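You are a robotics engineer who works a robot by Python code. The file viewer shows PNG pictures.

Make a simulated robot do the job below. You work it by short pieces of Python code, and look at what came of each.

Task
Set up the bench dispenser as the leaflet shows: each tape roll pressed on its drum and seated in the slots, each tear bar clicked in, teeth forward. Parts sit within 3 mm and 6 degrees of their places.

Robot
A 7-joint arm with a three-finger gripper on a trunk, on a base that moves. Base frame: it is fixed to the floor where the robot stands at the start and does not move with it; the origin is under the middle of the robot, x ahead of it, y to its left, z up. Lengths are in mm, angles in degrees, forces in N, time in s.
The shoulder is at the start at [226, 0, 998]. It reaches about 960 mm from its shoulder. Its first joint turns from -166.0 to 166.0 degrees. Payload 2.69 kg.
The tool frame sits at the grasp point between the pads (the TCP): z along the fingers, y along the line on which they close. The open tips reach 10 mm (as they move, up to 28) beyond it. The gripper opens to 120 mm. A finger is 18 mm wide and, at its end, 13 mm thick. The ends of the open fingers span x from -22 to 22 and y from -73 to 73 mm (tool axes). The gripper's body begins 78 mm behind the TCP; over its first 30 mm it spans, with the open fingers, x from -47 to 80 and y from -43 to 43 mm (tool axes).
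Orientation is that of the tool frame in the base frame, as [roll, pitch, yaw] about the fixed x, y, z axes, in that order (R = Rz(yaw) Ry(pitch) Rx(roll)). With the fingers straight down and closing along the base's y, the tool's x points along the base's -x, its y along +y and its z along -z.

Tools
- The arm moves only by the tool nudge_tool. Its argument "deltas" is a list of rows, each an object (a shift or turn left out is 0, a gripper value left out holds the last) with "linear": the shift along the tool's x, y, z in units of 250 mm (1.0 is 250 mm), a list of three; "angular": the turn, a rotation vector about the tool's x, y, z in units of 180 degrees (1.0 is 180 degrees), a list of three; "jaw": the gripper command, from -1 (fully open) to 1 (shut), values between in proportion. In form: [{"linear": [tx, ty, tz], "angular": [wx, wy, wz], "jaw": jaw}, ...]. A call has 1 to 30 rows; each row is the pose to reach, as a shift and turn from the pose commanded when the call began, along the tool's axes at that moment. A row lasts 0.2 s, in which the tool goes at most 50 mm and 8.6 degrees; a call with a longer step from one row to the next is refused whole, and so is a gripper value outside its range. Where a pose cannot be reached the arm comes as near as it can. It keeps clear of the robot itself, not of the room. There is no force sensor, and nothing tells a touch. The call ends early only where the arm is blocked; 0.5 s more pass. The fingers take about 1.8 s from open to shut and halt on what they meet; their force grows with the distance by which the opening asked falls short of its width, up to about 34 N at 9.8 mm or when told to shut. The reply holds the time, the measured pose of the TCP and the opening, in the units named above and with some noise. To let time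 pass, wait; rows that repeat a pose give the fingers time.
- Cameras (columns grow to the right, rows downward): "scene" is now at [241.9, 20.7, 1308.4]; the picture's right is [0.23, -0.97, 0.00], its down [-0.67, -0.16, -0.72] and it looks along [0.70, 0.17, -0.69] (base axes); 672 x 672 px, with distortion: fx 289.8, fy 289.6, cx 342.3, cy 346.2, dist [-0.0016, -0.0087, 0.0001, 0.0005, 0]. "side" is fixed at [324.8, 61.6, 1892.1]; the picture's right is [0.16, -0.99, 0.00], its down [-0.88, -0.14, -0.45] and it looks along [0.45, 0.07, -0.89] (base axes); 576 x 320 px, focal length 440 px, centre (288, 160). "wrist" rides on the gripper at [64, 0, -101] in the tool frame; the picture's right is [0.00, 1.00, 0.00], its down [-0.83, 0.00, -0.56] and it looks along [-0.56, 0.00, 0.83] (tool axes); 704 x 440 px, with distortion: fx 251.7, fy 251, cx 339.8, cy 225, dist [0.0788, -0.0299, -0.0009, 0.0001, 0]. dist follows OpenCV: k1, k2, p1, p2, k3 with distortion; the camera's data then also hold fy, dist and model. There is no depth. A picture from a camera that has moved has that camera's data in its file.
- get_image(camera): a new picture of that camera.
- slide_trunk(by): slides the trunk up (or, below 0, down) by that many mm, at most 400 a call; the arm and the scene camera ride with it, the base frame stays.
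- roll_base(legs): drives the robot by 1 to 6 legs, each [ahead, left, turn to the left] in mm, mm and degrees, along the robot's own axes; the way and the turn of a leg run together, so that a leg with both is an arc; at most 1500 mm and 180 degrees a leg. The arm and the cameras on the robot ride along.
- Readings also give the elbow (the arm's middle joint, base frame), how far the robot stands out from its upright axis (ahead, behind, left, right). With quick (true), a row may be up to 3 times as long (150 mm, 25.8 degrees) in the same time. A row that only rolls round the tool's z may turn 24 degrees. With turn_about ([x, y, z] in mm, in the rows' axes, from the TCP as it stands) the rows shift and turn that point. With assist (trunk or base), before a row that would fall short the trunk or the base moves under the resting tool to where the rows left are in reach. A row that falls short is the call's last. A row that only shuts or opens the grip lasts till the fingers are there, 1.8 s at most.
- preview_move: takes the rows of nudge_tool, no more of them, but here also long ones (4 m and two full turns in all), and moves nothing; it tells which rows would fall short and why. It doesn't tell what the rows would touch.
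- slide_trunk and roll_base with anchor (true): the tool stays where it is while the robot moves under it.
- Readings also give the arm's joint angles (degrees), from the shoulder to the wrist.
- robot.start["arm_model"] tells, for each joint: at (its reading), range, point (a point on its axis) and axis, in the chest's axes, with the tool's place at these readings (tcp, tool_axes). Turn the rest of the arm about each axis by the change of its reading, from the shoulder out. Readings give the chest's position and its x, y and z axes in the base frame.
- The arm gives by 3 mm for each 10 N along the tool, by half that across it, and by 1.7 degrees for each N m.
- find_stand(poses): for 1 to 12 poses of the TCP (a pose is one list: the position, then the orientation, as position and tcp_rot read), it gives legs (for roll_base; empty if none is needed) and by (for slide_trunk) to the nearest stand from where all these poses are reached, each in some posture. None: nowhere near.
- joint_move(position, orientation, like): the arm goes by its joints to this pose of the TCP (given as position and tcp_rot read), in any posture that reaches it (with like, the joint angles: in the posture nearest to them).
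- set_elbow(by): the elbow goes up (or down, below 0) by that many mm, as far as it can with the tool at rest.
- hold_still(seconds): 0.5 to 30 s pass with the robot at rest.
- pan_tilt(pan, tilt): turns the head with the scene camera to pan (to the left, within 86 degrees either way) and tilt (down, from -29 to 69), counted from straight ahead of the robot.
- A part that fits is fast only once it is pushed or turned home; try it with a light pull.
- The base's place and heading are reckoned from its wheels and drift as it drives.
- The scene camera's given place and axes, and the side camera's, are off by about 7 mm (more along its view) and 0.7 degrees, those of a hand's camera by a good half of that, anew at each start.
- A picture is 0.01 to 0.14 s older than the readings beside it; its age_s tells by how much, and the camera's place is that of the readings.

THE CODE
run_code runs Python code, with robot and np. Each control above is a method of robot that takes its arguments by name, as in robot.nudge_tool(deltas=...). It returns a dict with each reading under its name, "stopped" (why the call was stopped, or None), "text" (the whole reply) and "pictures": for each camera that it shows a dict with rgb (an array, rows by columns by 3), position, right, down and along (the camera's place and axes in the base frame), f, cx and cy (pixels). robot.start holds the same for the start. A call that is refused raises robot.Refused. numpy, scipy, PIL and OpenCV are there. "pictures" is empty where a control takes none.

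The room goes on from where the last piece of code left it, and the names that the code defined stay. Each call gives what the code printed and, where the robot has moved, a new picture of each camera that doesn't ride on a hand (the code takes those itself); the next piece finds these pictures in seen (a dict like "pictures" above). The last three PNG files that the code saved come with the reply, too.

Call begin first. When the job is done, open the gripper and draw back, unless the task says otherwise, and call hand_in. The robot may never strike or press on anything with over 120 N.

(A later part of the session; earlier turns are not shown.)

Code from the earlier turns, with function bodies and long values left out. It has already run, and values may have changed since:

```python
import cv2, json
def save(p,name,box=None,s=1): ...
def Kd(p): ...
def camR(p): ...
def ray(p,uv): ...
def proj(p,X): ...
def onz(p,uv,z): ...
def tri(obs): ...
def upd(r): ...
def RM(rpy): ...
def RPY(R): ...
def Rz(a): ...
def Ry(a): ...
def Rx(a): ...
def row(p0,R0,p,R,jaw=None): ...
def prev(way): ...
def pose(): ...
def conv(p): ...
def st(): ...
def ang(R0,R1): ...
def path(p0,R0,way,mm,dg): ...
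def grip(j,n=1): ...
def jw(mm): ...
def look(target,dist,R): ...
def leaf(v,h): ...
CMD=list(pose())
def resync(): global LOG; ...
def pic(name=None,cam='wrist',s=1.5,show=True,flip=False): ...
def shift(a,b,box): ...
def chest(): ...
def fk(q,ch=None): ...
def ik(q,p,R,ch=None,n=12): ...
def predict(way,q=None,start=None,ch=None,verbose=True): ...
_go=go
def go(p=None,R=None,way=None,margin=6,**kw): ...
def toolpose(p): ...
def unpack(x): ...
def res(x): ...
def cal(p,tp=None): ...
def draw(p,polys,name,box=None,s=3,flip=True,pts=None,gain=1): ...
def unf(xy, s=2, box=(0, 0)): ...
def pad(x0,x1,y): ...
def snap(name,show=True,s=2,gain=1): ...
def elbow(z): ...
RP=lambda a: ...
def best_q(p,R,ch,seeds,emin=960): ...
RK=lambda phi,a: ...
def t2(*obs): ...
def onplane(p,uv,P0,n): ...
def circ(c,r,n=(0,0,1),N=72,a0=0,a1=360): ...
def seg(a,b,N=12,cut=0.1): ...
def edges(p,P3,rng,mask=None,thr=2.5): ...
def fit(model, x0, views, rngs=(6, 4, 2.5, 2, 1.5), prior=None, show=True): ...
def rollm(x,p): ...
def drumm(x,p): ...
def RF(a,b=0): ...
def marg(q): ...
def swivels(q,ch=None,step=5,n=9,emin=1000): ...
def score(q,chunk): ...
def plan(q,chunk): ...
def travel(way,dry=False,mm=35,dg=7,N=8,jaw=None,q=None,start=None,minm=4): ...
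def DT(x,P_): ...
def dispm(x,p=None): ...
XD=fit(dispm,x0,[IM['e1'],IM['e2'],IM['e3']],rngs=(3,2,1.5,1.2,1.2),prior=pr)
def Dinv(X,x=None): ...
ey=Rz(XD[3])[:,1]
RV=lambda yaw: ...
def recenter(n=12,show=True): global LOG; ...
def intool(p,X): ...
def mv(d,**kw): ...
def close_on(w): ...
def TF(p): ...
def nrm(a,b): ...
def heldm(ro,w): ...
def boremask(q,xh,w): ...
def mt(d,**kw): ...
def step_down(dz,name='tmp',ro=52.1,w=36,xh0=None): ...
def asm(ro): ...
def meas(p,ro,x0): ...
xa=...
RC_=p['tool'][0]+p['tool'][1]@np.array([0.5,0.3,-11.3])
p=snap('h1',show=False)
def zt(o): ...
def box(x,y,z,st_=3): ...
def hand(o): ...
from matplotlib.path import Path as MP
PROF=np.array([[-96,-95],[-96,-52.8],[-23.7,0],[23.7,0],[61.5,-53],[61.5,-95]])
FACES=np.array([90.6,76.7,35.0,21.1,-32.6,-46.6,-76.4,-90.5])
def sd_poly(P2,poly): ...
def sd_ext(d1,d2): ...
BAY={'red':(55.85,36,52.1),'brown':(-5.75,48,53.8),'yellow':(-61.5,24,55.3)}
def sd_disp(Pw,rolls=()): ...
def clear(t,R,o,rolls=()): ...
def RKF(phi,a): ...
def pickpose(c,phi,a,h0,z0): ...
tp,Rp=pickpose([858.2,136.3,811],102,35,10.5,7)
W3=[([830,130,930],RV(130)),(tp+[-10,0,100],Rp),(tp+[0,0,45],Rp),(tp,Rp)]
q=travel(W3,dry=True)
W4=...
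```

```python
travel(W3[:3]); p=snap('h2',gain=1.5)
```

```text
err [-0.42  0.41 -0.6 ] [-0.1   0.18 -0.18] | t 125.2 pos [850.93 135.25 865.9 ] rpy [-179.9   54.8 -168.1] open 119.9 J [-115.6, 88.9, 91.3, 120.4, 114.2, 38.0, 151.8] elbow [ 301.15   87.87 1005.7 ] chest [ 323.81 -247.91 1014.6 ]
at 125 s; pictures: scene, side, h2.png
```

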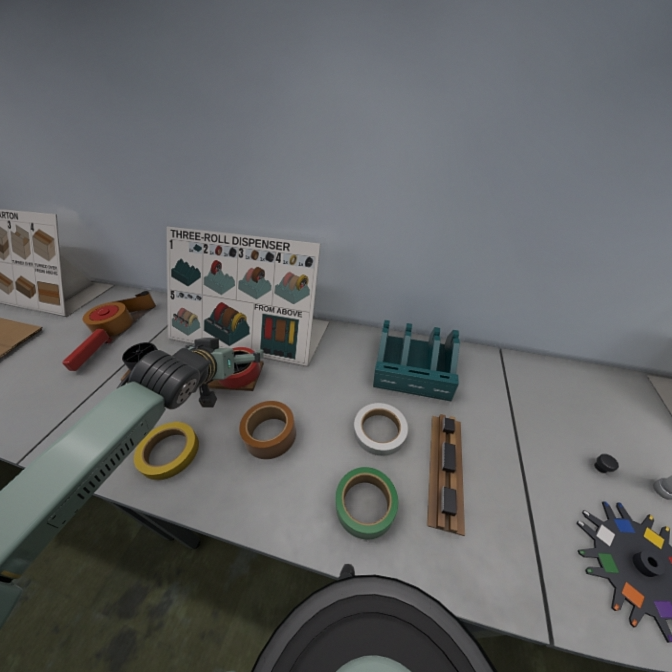

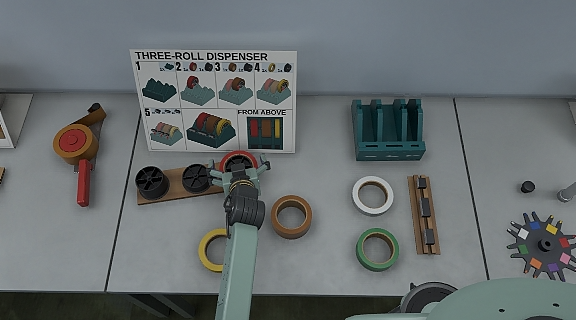

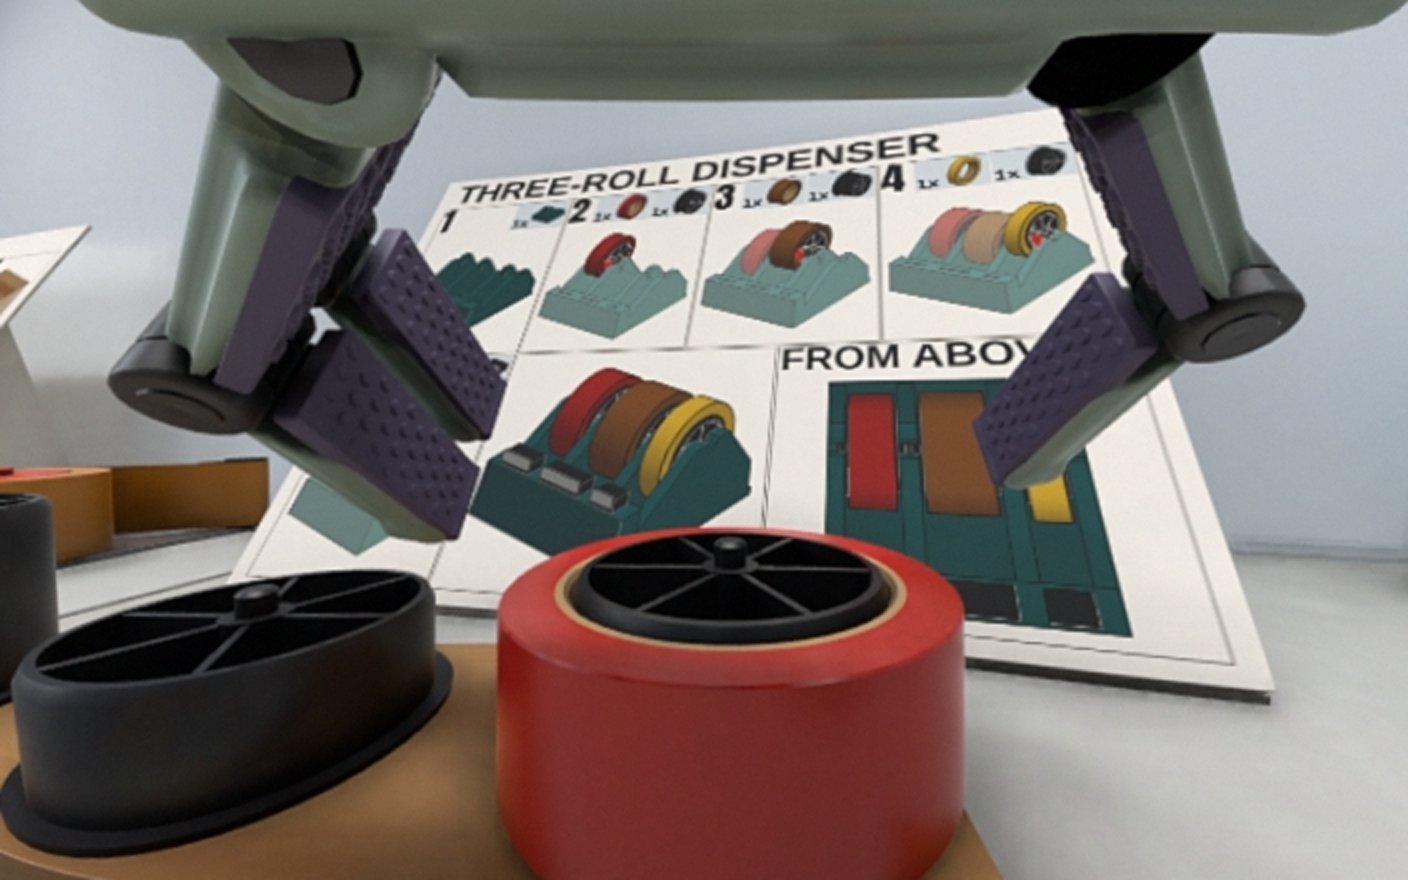

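```python
def sil(c,n,ro,w,o,N=10):
    # the two outline lines of a cylinder (top centre c, axis n pointing out of the top) seen from o
    d=o-c; d=d-n*(d@n); L=np.linalg.norm(d); e1=d/L; e2=np.cross(n,e1); ca=ro/L; sa=np.sqrt(max(0,1-ca*ca))
    return [seg(c+ro*(ca*e1+s*sa*e2),c+ro*(ca*e1+s*sa*e2)-n*w,N,0.12) for s in(1,-1)]
def standm(ro,w):
    def m(x,p):
        c=np.array(x[:3]);n=np.array([0,0,1.])
        return [circ(c,ro),circ(c,41.2),circ(c+[0,0,1.8],34.1)]+sil(c,n,ro,w,p['position'])
    return m
xs=fit(standm(52.1,36),[858.2,136.3,829],[p],rngs=(5,3,2,1.5))
def servo(p,t,R): # command that brings the measured tool pose to (t,R)
    tm,Rm=p['tool']; return CMD[0]+(t-tm),CMD[1]
tp,Rp=pickpose(xs-[0,0,18],102,35,10.5,7); print(tp,p['tool'][0])
c,_=servo(p,tp,Rp)
elbow(1045)
go(c+[0,0,18],mm=10,hold=2); p=snap('h3',show=False)
xs=fit(standm(52.1,36),xs,[p],rngs=(4,3,2,1.5),prior=[2,2,2])
draw(p,standm(52.1,36)(xs,p),'a.png',None,2,gain=1.5)
tp,Rp=pickpose(xs-[0,0,18],102,35,10.5,7); print(tp,p['tool'][0],servo(p,tp,Rp)[0],c)
```

```text
fit [860.2  137.17 830.7 ] n 219 med 0.3
[853.35 135.72 823.2 ] [851.52 134.39 865.62]
elbow -> t 126.2 pos [851.08 135.53 866.  ] rpy [ 179.9   55.  -168.2] open 119.9 J [-115.2, 92.4, 95.9, 120.3, 117.1, 32.7, 147.5] elbow [ 306.53   89.85 1040.4 ] chest [ 321.13 -248.8  1028.4 ]
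err [ 0.17 -0.3  -0.59] [ 0.06  0.01 -0.12] | t 127.2 pos [853.36 135.88 841.5 ] rpy [ 179.9   55.  -168.2] open 119.9 J [-114.7, 89.8, 98.0, 119.4, 120.7, 32.1, 147.1] elbow [ 305.46   92.66 1021.1 ] chest [ 321.25 -248.72 1028.5 ]
fit [859.43 136.98 829.85] n 216 med 0.39
[852.59 135.52 822.35] [853.34 136.   841.06] [852.44 135.7  823.37] [853.19 136.17 824.09]
at 127 s; pictures: scene, side, a.png
```

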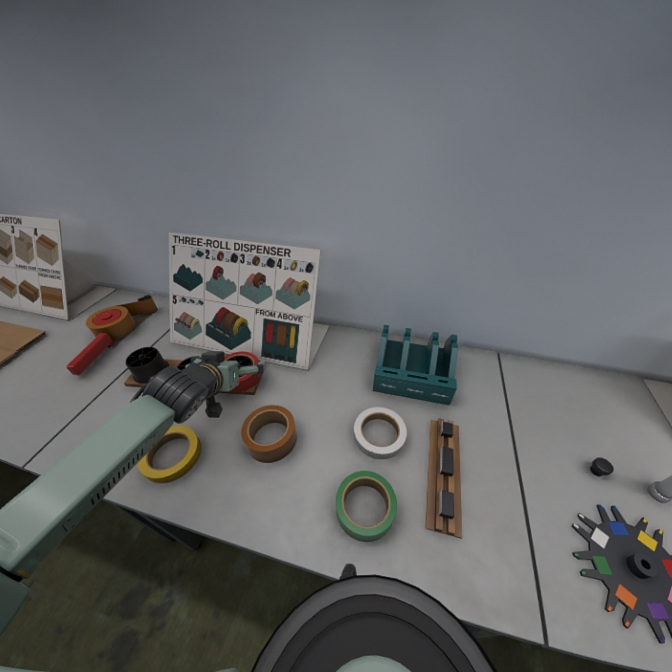

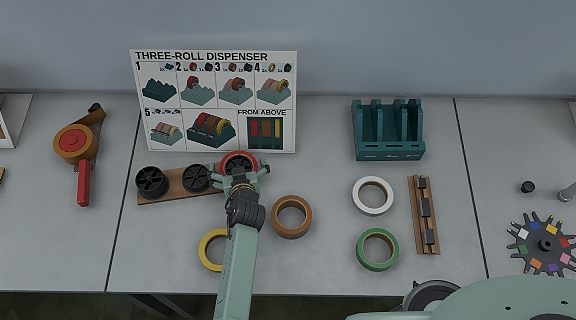

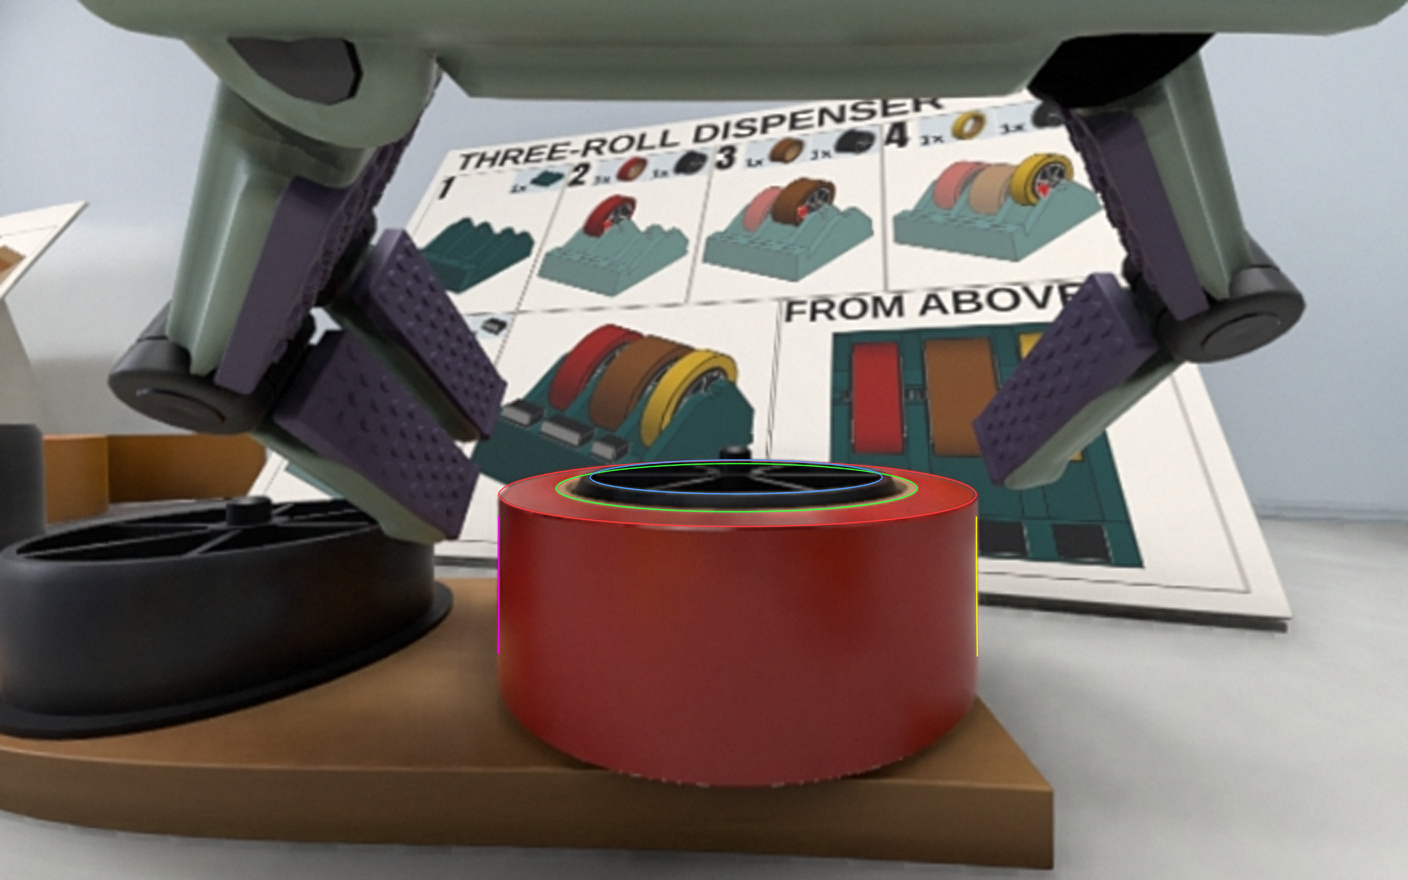

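```python
go([852.6,135.8,823.4],mm=6,hold=2); p=snap('h4',show=False)
a=draw(p,[],None,(150,130,560,380),2.5,gain=1.6)
close_on(104)
p=snap('h5',show=False); b=draw(p,[],None,(150,130,560,380),2.5,gain=1.6)
mv([0,0,14],mm=3,hold=1); mv([0,0,40],mm=15,hold=2)
p=snap('h6',gain=1.5)
save(np.vstack([a,b]),'a.png')
```

```text
err [ 0.42 -2.1  -1.1 ] [ 0.06  0.01 -0.02] | t 128.5 pos [853.02 133.7  822.3 ] rpy [ 179.9   55.  -168.1] open 119.9 J [-114.7, 87.5, 99.8, 119.0, 123.9, 31.8, 146.7] elbow [ 306.71   93.57 1004.8 ] chest [ 321.25 -248.72 1028.4 ]
opening 103.8
err [-1.04 -1.05 -2.  ] [ 0.06  0.01 -0.12] | t 132.6 pos [851.56 134.75 835.4 ] rpy [ 179.9   55.  -168.2] open 103.8 J [-114.8, 89.4, 98.6, 119.6, 121.8, 32.0, 146.7] elbow [ 304.63   92.58 1018.8 ] chest [ 321.35 -248.73 1028.4 ]
err [ 0.66 -1.22 -1.  ] [-0.04  0.2  -0.2 ] | t 133.7 pos [853.26 134.58 876.4 ] rpy [-180.    54.8 -168.2] open 103.8 J [-115.0, 94.4, 95.0, 120.2, 115.1, 32.5, 147.4] elbow [ 305.48   92.15 1052.8 ] chest [ 321.36 -248.63 1028.4 ]
at 134 s; pictures: scene, side, h6.png, a.png
```

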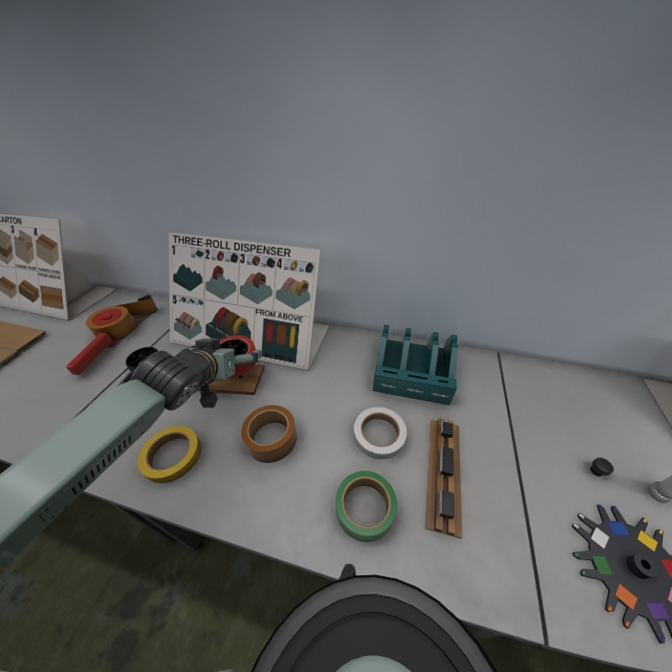

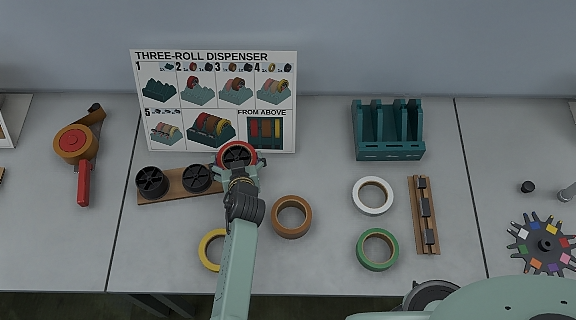

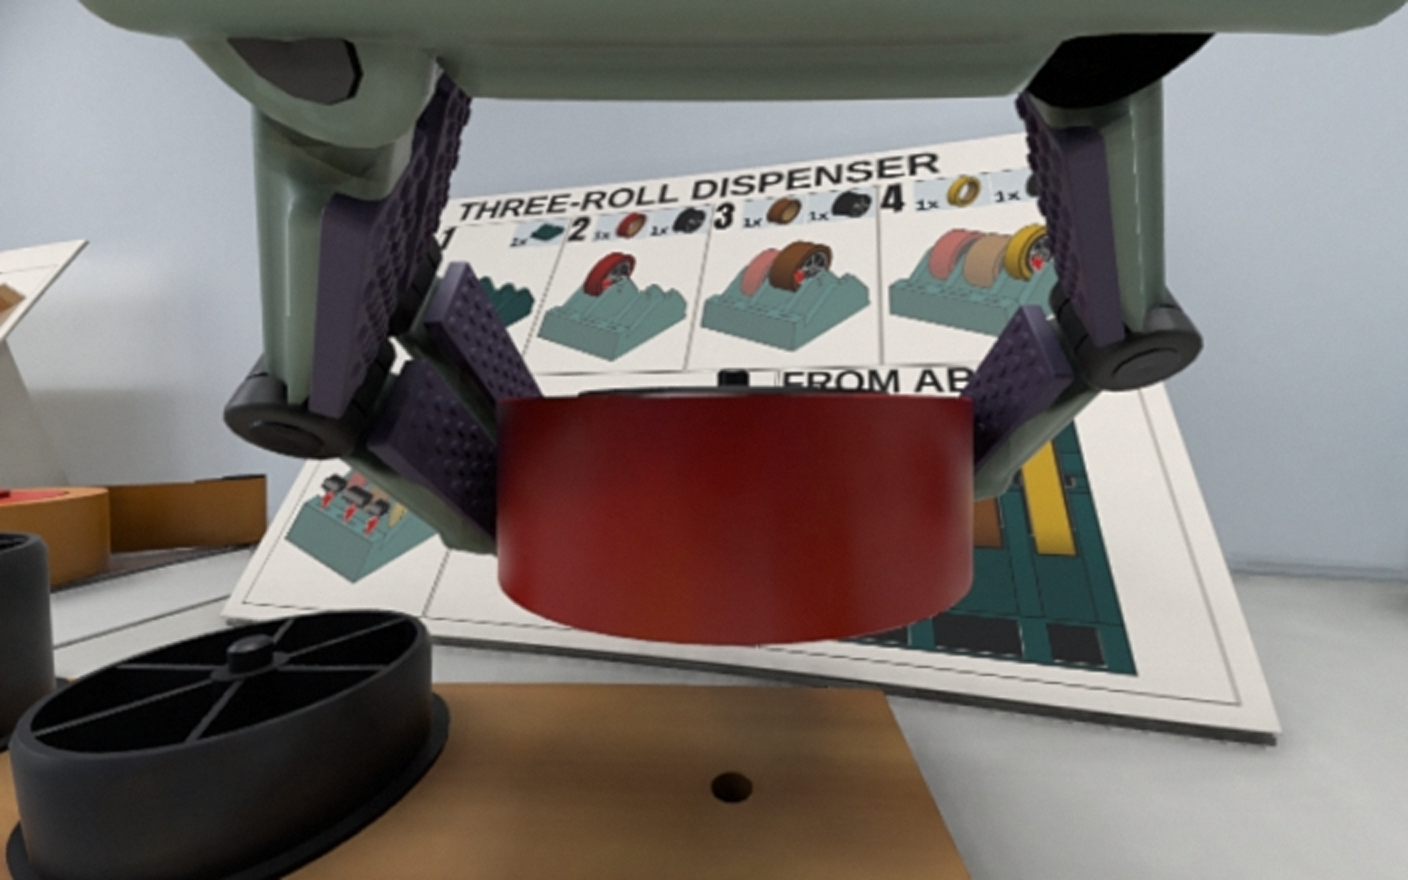

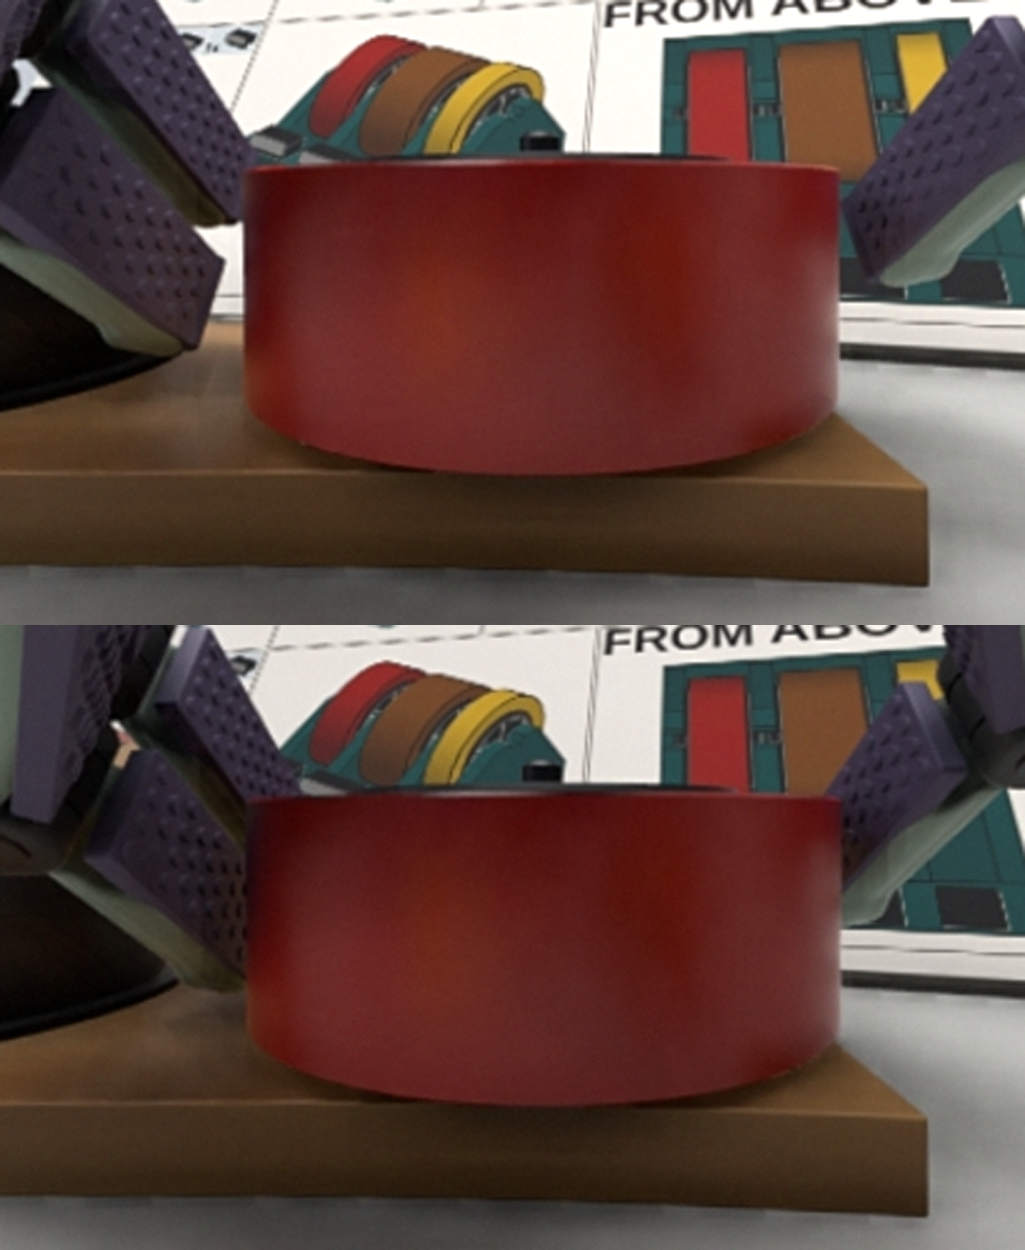

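```python
def axis_t(a,da,db):
    n=np.array([-np.cos(np.radians(a+da)),0,-np.sin(np.radians(a+da))]); n=n+np.array([0,np.tan(np.radians(db)),0]); return n/np.linalg.norm(n)
def arc(c,n,r,o,half,N=30):
    d=o-c; d=d-n*(d@n); e1=d/np.linalg.norm(d); e2=np.cross(n,e1); t=np.radians(np.linspace(-half,half,N))
    return c+r*(np.cos(t)[:,None]*e1+np.sin(t)[:,None]*e2)
def slantm(ro,w,a=35):
    def m(x,p):
        n=axis_t(a,x[3],x[4]);c=np.array(x[:3]);o=p['position'];top=c+n*w/2
        return [arc(top,n,ro,o,58),arc(c-n*w/2,n,ro,o,58)]+sil(top,n,ro,w,o)+sil(top+n*8.3,n,4,5,o,4)
    return m
def held_nom(a,h0,z0): return np.r_[RF(a).T@np.array([0,h0,-z0]),0,0]
q=TF(p); q['mask']=np.full((440,704),255,np.uint8)
print(held_nom(35,10.5,7))
XH=fit(slantm(52.1,36),held_nom(35,10.5,7),[q],rngs=(4,3,2,1.5),prior=[3,3,3,1,1])
draw(q,slantm(52.1,36)(XH,q),'a.png',(230,165,510,335),4.5,gain=1.6,pts=fit.pts[0])
W4=[(CMD[0]+[0,0,55],Rp),([830,60,950],RV(110)),([900,-150,965],RV(230)),([985,-235,965],RV(270)),([1010,-237,950],RF(35,2))]
travel(W4,mm=30,dg=6); p=snap('i1',gain=1.6)
```

```text
[ 4.59 -0.   11.76  0.    0.  ]
fit [ 4.34 -0.18 12.26 -0.07  0.12] n 85 med 0.4
err [-1.9  -1.54 -0.2 ] [ 0.03 -0.13 -0.39] | t 151.8 pos [1008.1  -238.54  949.8 ] rpy [177.4 -35.   91.1] open 103.8 J [-26.6, 116.2, 105.3, 78.8, 86.7, 105.6, -135.3] elbow [ 734.22 -133.7  1176.6 ] chest [ 323.8  -249.22 1028.2 ]
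at 152 s; pictures: scene, side, a.png, i1.png
```

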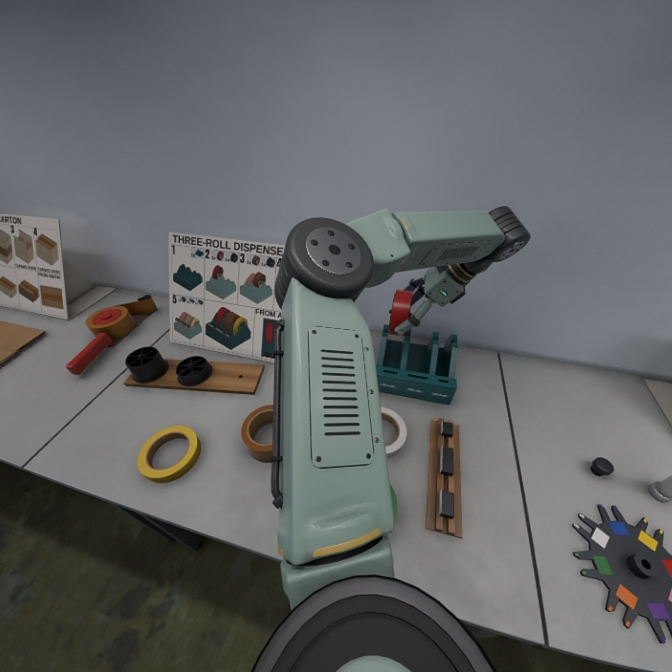

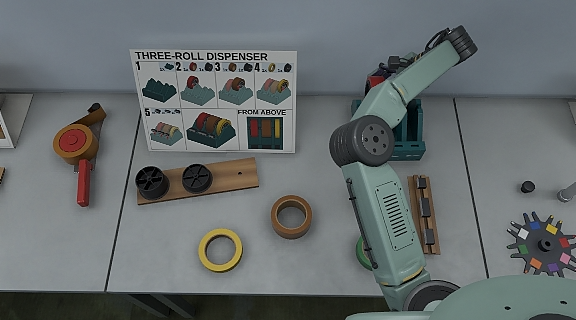

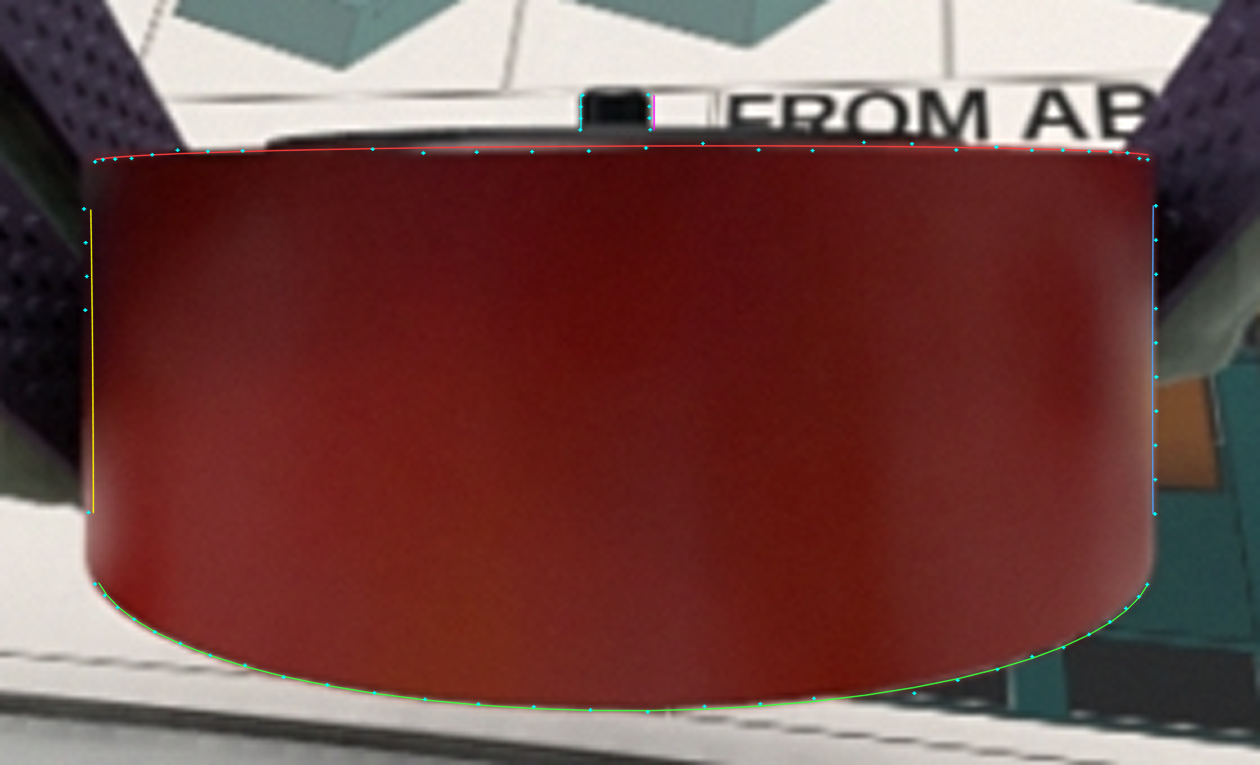

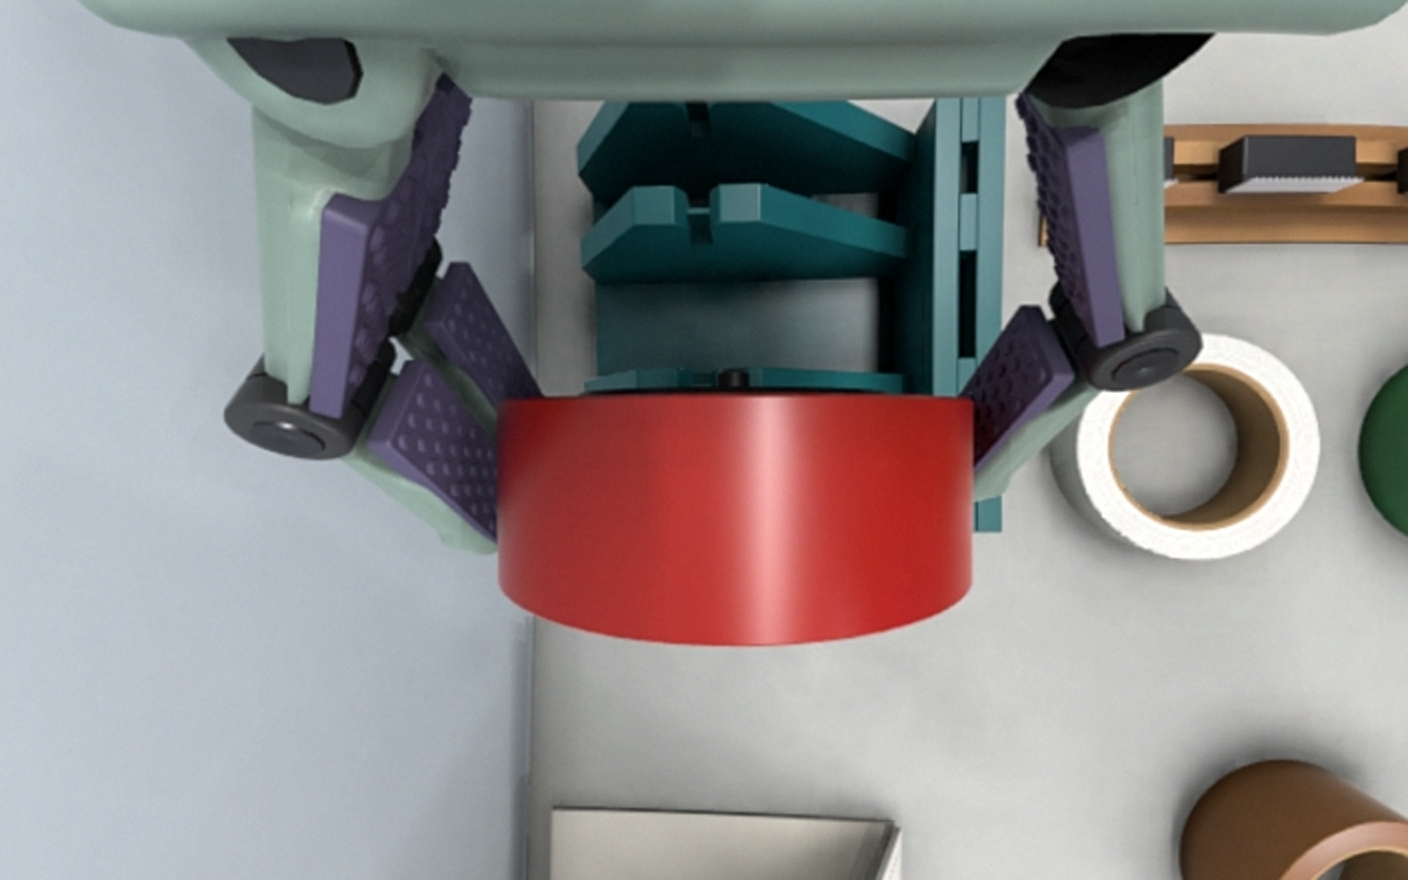

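```python
def gmask(polys):
    mk=np.full((880,1408),255,np.uint8)
    for poly in polys: cv2.fillPoly(mk,[np.array(poly)],0)
    return cv2.resize(mk,(704,440),interpolation=cv2.INTER_NEAREST)[::-1,::-1].copy()
MASKC=gmask([[(60,0),(1408,0),(1408,45),(1220,55),(1215,300),(1230,360),(1150,405),(1015,505),(965,505),(950,400),(1010,300),(1040,280),(1005,108),(485,108),(450,250),(480,255),(560,395),(505,565),(435,560),(330,470),(200,450),(200,380),(235,110),(80,35)]])
def dlines():
    f=FACES;L=[]
    for i in range(4):
        a,b=f[2*i],f[2*i+1]
        for sg in(1,-1):
            for y in(a,b): L.append(seg([sg*8.5,y,0],[sg*23.76,y,0],6,0.2))
            L.append(seg([sg*23.76,a,0],[sg*23.76,b,0],5,0.25)); L.append(seg([sg*8.5,a,0],[sg*8.5,b,0],5,0.25))
        for y in(a,b):
            L.append(seg([-23.76,y,0],[-96.9,y,-52.8],10,0.1)); L.append(seg([23.76,y,0],[61.5,y,-53],6,0.15))
    for y in(f[0],f[7]): L.append(seg([-124.64,y,-28.67],[-96.93,y,-28.67],8,0.15))
    for u in(-124.64,-96.93): L.append(seg([u,f[0],-28.67],[u,f[7],-28.67],30,0.03))
    return L
DL=dlines()
def cylpts(c,n,r,w): return np.vstack([circ(c+n*w/2,r,n,40),circ(c-n*w/2,r,n,40)])
def occl(p,k,XH,seated=(),a=35):
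    m=MASKC.copy(); t,R=p['tool']; y,w,ro=BAY[k]; n=R@axis_t(a,XH[3],XH[4]); c=t+R@XH[:3]
    sets=[cylpts(c,n,ro+1.5,w+1.5),cylpts(c,n,40,w+7),cylpts(c,n,6,w+20)]
    for s_ in seated:
        y,w,ro=BAY[s_]; cc=DT(XD,[0,y,-19]); sets+=[cylpts(cc,ey,ro+1.5,w+2),cylpts(cc,ey,42,w+7)]
    for P_ in sets: cv2.fillPoly(m,[cv2.convexHull(np.round(proj(p,P_)).astype(np.int32))],0)
    return m
def relpose(p,k,seated=(),rngs=(4,3,2,1.5,1.2),name='a.png',a=35,box=(230,45,540,335),s=3.8):
    global XH
    y,w,ro=BAY[k]
    q=TF(p); q['mask']=np.full((440,704),255,np.uint8)
    XH=fit(slantm(ro,w,a),XH,[q],rngs=(3,2,1.5),prior=[1,1,1,0.5,0.5],show=False)
    p['mask']=occl(p,k,XH,seated,a)
    x=fit(lambda x,p:[DT(x,l) for l in DL],XD[:4],[p],rngs=rngs,prior=[2,2,0.7,0.5],show=False)
    t,R=p['tool']; n=R@axis_t(a,XH[3],XH[4]); c=t+R@XH[:3]
    cd=Dinv(c,x); nd=n@Rz(x[3]); pts=fit.pts[0]
    print('held',XH,'| disp',x,len(pts),'| roll rel. seat',cd-[0,y,-19],'yaw,tilt',np.degrees([np.arcsin(nd[0]),np.arcsin(nd[2])]))
    if name:
        draw(p,[DT(x,l) for l in DL if p['mask'][tuple(np.clip(np.round(proj(p,DT(x,l[len(l)//2]))).astype(int),0,[703,439])[::-1])]]+[t+l@R.T for l in slantm(ro,w,a)(XH,q)],name,box,s,gain=1.8)
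    return x,cd-[0,y,-19],nd
x,e,nd=relpose(p,'red')
```

```text
held [ 4.32  0.2  11.81  0.04  0.16] | disp [1023.49 -282.01  874.31    0.23] 157 | roll rel. seat [-14.13  -1.6   87.37] yaw,tilt [-0.35  0.06]
at 152 s; pictures: a.png
```

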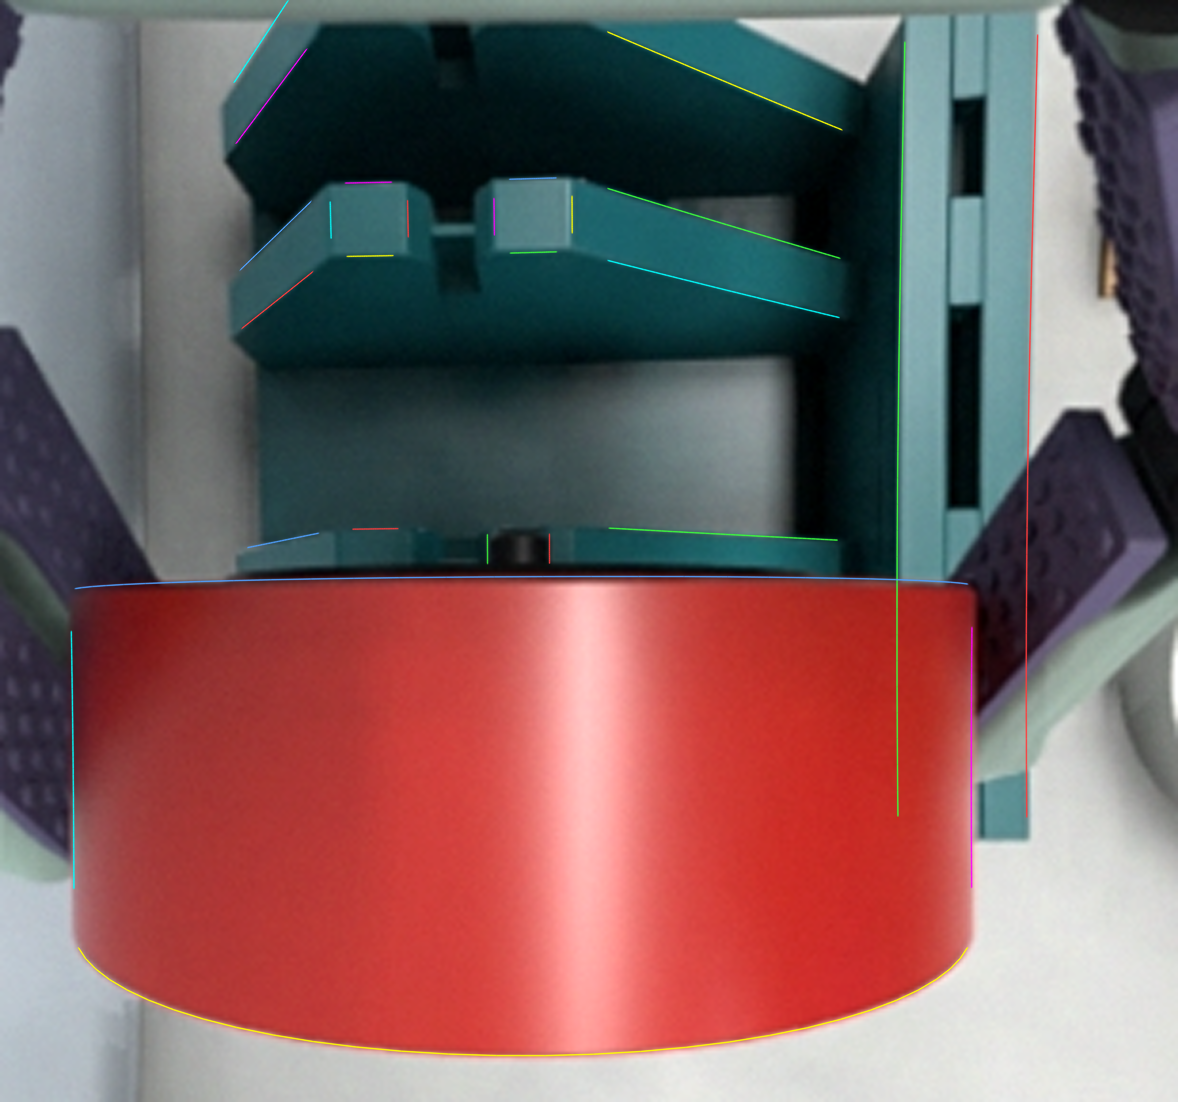

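```python
def correct(x,e,nd,zrel,gain=1,rot=True,mm=8):
    d=Rz(x[3])@np.array([-e[0]*gain,-e[1]*gain,zrel-e[2]])
    R=CMD[1]
    if rot: R=Rz(-np.degrees(np.arcsin(nd[0]))*gain)@Rx(np.degrees(np.arcsin(nd[2]))*gain)@R
    c=CMD[0]+CMD[1]@XH[:3]+d
    go(c-R@XH[:3],R,mm=mm,hold=2,log=False,margin=3)
correct(x,e,nd,76); p=snap('i2',show=False); x,e,nd=relpose(p,'red',name=None)
correct(x,e,nd,64,mm=4); p=snap('i3',show=False); x,e,nd=relpose(p,'red')
```

```text
err [-2.07 -2.87 -0.51] [-0.14  0.03 -0.23] | t 153.2 pos [1022.12 -238.23  938.1 ] rpy [177.6 -34.9  91.5] open 103.8 J [-24.8, 114.4, 106.8, 75.2, 88.0, 105.0, -134.0] elbow [ 739.93 -142.4  1165.6 ] chest [ 323.7  -249.21 1028.2 ]
held [ 4.26  0.18 11.76  0.15  0.14] | disp [1023.69 -283.06  875.08    0.21] 142 | roll rel. seat [-0.36  0.2  74.75] yaw,tilt [0.08 0.24]
err [-1.74 -1.54 -1.32] [ 0.02  0.04 -0.15] | t 154.3 pos [1022.8  -237.12  926.5 ] rpy [177.6 -35.3  91.5] open 103.8 J [-24.4, 113.6, 107.5, 75.3, 88.5, 104.6, -134.6] elbow [ 741.42 -141.32 1162.3 ] chest [ 323.8  -249.22 1028.2 ]
held [ 4.25  0.21 11.72  0.17  0.11] | disp [1023.68 -283.05  874.23    0.28] 141 | roll rel. seat [ 0.44  0.37 64.4 ] yaw,tilt [ 0.04 -0.11]
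at 154 s; pictures: scene, side, a.png
```

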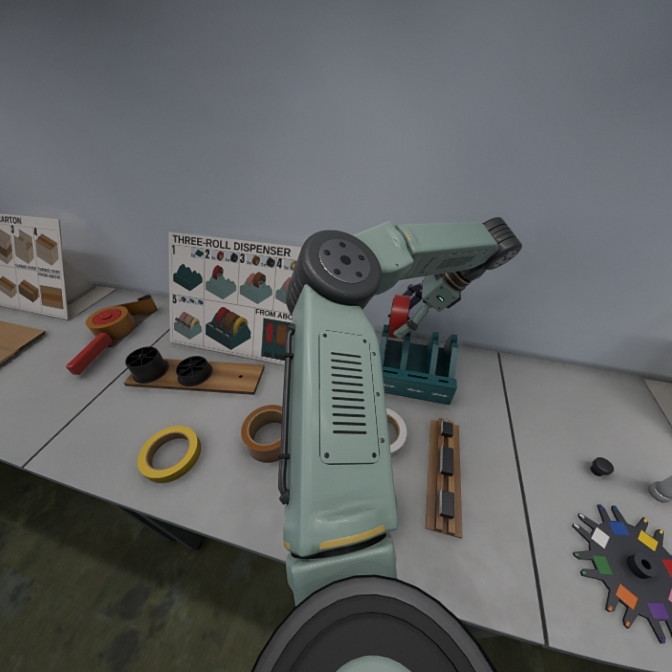

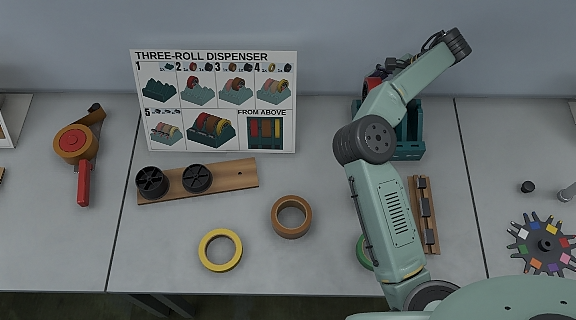

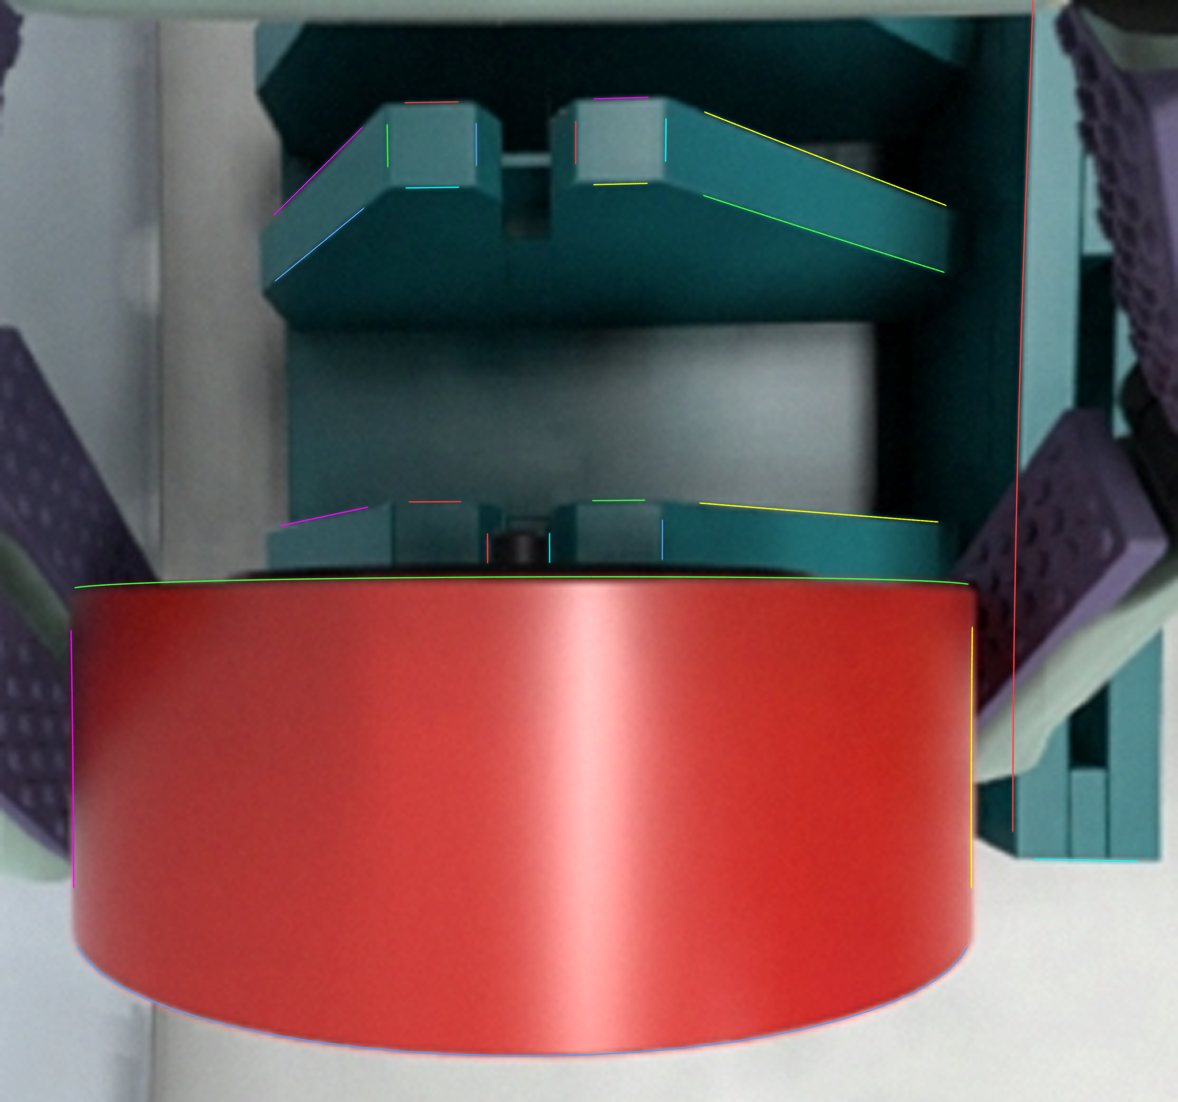

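```python
for zr in (57,49,38,27):
    e2=e.copy(); e2[1]+=0.25 if zr>50 else 0
    correct(x,e2,nd,zr,gain=0.7,rot=False,mm=3); p=snap('i4',show=False); x,e,nd=relpose(p,'red')
    if abs(e[2]-zr)>2 or abs(e[1])>1.2: print('deviation'); break
```

```text
err [-0.86 -0.69 -1.22] [ 0.02  0.04 -0.15] | t 155.4 pos [1023.37 -236.7   919.2 ] rpy [177.6 -35.3  91.5] open 103.8 J [-24.4, 113.1, 107.8, 75.7, 88.8, 104.1, -135.2] elbow [ 742.49 -141.59 1158.4 ] chest [ 323.7  -249.21 1028.2 ]
held [ 4.25  0.22 11.69  0.18  0.06] | disp [1023.45 -281.35  874.78    0.28] 134 | roll rel. seat [-0.03 -0.43 56.99] yaw,tilt [-0.04 -0.14]
err [-1.57 -1.49 -1.53] [ 0.02  0.04 -0.15] | t 156.5 pos [1022.68 -237.2   910.9 ] rpy [177.6 -35.3  91.5] open 103.8 J [-24.5, 112.5, 108.2, 76.2, 89.1, 103.7, -135.8] elbow [ 744.2  -139.74 1152.5 ] chest [ 323.7  -249.21 1028.2 ]
held [ 4.25  0.21 11.71  0.19  0.07] | disp [1024.35 -282.8   874.26    0.26] 131 | roll rel. seat [-0.98 -0.36 48.69] yaw,tilt [-0.07 -0.15]
err [-1.06 -1.22 -0.64] [ 0.02  0.04 -0.15] | t 157.8 pos [1023.88 -236.68  901.1 ] rpy [177.6 -35.3  91.5] open 103.8 J [-24.3, 111.7, 108.7, 76.2, 89.6, 103.0, -136.2] elbow [ 747.   -139.98 1151.2 ] chest [ 323.7  -249.21 1028.2 ]
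held [ 4.25  0.19 11.73  0.17  0.11] | disp [1023.53 -281.96  874.93    0.25] 120 | roll rel. seat [ 0.43 -0.21 38.36] yaw,tilt [-0.04 -0.18]
err [-1.76 -1.31 -0.77] [ 0.02  0.04 -0.15] | t 159.1 pos [1022.88 -236.63  889.6 ] rpy [177.6 -35.3  91.5] open 103.8 J [-24.3, 110.8, 109.3, 76.6, 90.1, 102.3, -136.9] elbow [ 746.63 -137.19 1145.9 ] chest [ 323.7  -249.21 1028.2 ]
held [ 4.23  0.13 11.63  0.23  0.15] | disp [1023.21 -281.74  874.2     0.36] 104 | roll rel. seat [ 0.09  0.06 26.9 ] yaw,tilt [ 0.03 -0.07]
at 159 s; pictures: scene, side, a.png
```

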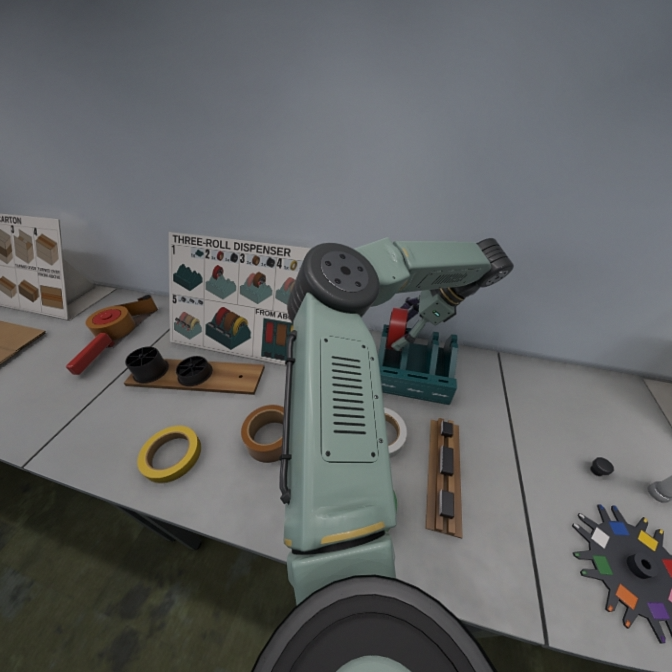

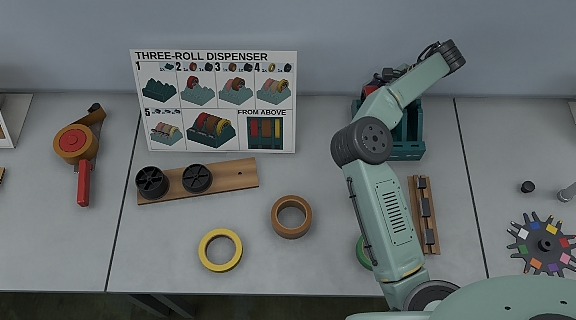

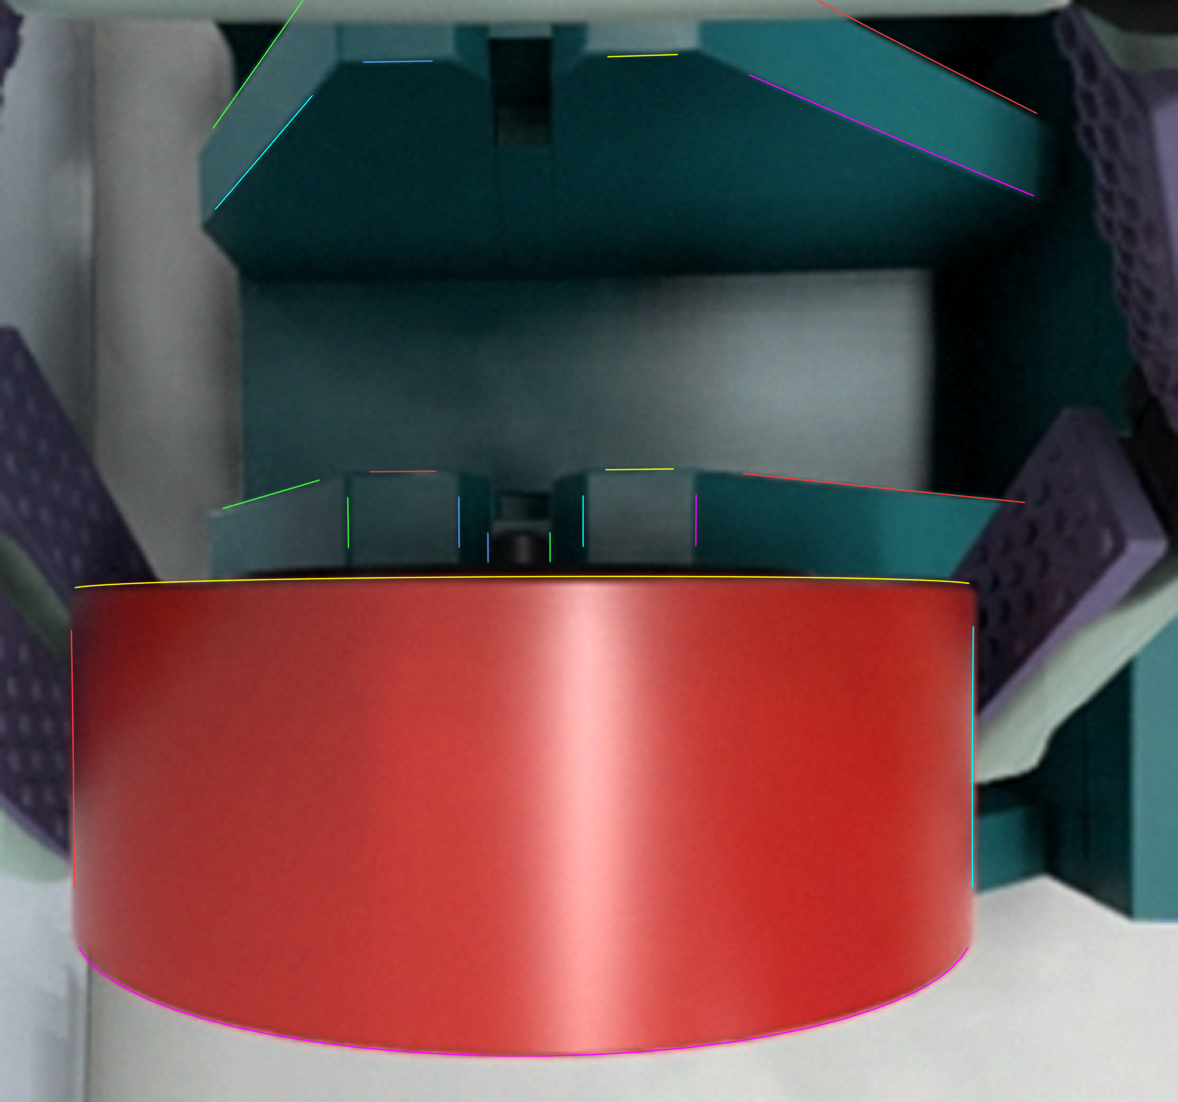

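```python
def sink(dz,k,seated=(),name=None,a=35):
    global x,e,nd,p
    _go(CMD[0]+[0,0,-dz],CMD[1],mm=2.5,hold=2,log=False,quiet=True); p=snap('i5',show=False)
    print(f"cmd z {CMD[0][2]:.1f} tool-cmd {p['tool'][0]-CMD[0]}",end=' '); x,e,nd=relpose(p,k,seated,name=name,a=a)
for dz in (9,6,5,4,2):
    z0=e[2]; sink(dz,'red',name='a.png')
    if z0-e[2]<dz-2: print('lag');break
```

```text
cmd z 881.4 tool-cmd [-0.89 -1.1  -1.23] held [ 4.2   0.04 11.64  0.27  0.22] | disp [1023.91 -281.82  873.78    0.44] 90 | roll rel. seat [ 0.51 -0.28 18.31] yaw,tilt [-0.08 -0.11]
cmd z 875.4 tool-cmd [-1.49 -1.23 -1.14] held [ 4.18  0.05 11.57  0.3   0.23] | disp [1024.23 -282.14  874.      0.6 ] 85 | roll rel. seat [-0.25 -0.16 12.21] yaw,tilt [-0.15  0.  ]
cmd z 870.4 tool-cmd [-0.88 -0.12 -1.19] held [ 4.2   0.01 11.6   0.29  0.24] | disp [1024.28 -281.3   874.02    0.39] 100 | roll rel. seat [0.06 0.15 7.13] yaw,tilt [-0.   -0.02]
cmd z 866.4 tool-cmd [-1.08 -1.49 -0.79] held [ 4.29 -0.12 11.52  0.24  0.24] | disp [1024.13 -282.79  874.27    0.49] 97 | roll rel. seat [-0.01  0.29  3.38] yaw,tilt [-0.03 -0.02]
cmd z 864.4 tool-cmd [-1.25 -0.97 -1.59] held [ 4.37 -0.12 11.52  0.16  0.2 ] | disp [1023.72 -282.25  873.82    0.46] 99 | roll rel. seat [0.18 0.34 1.08] yaw,tilt [-0.02 -0.14]
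at 164 s; pictures: scene, side, a.png
```

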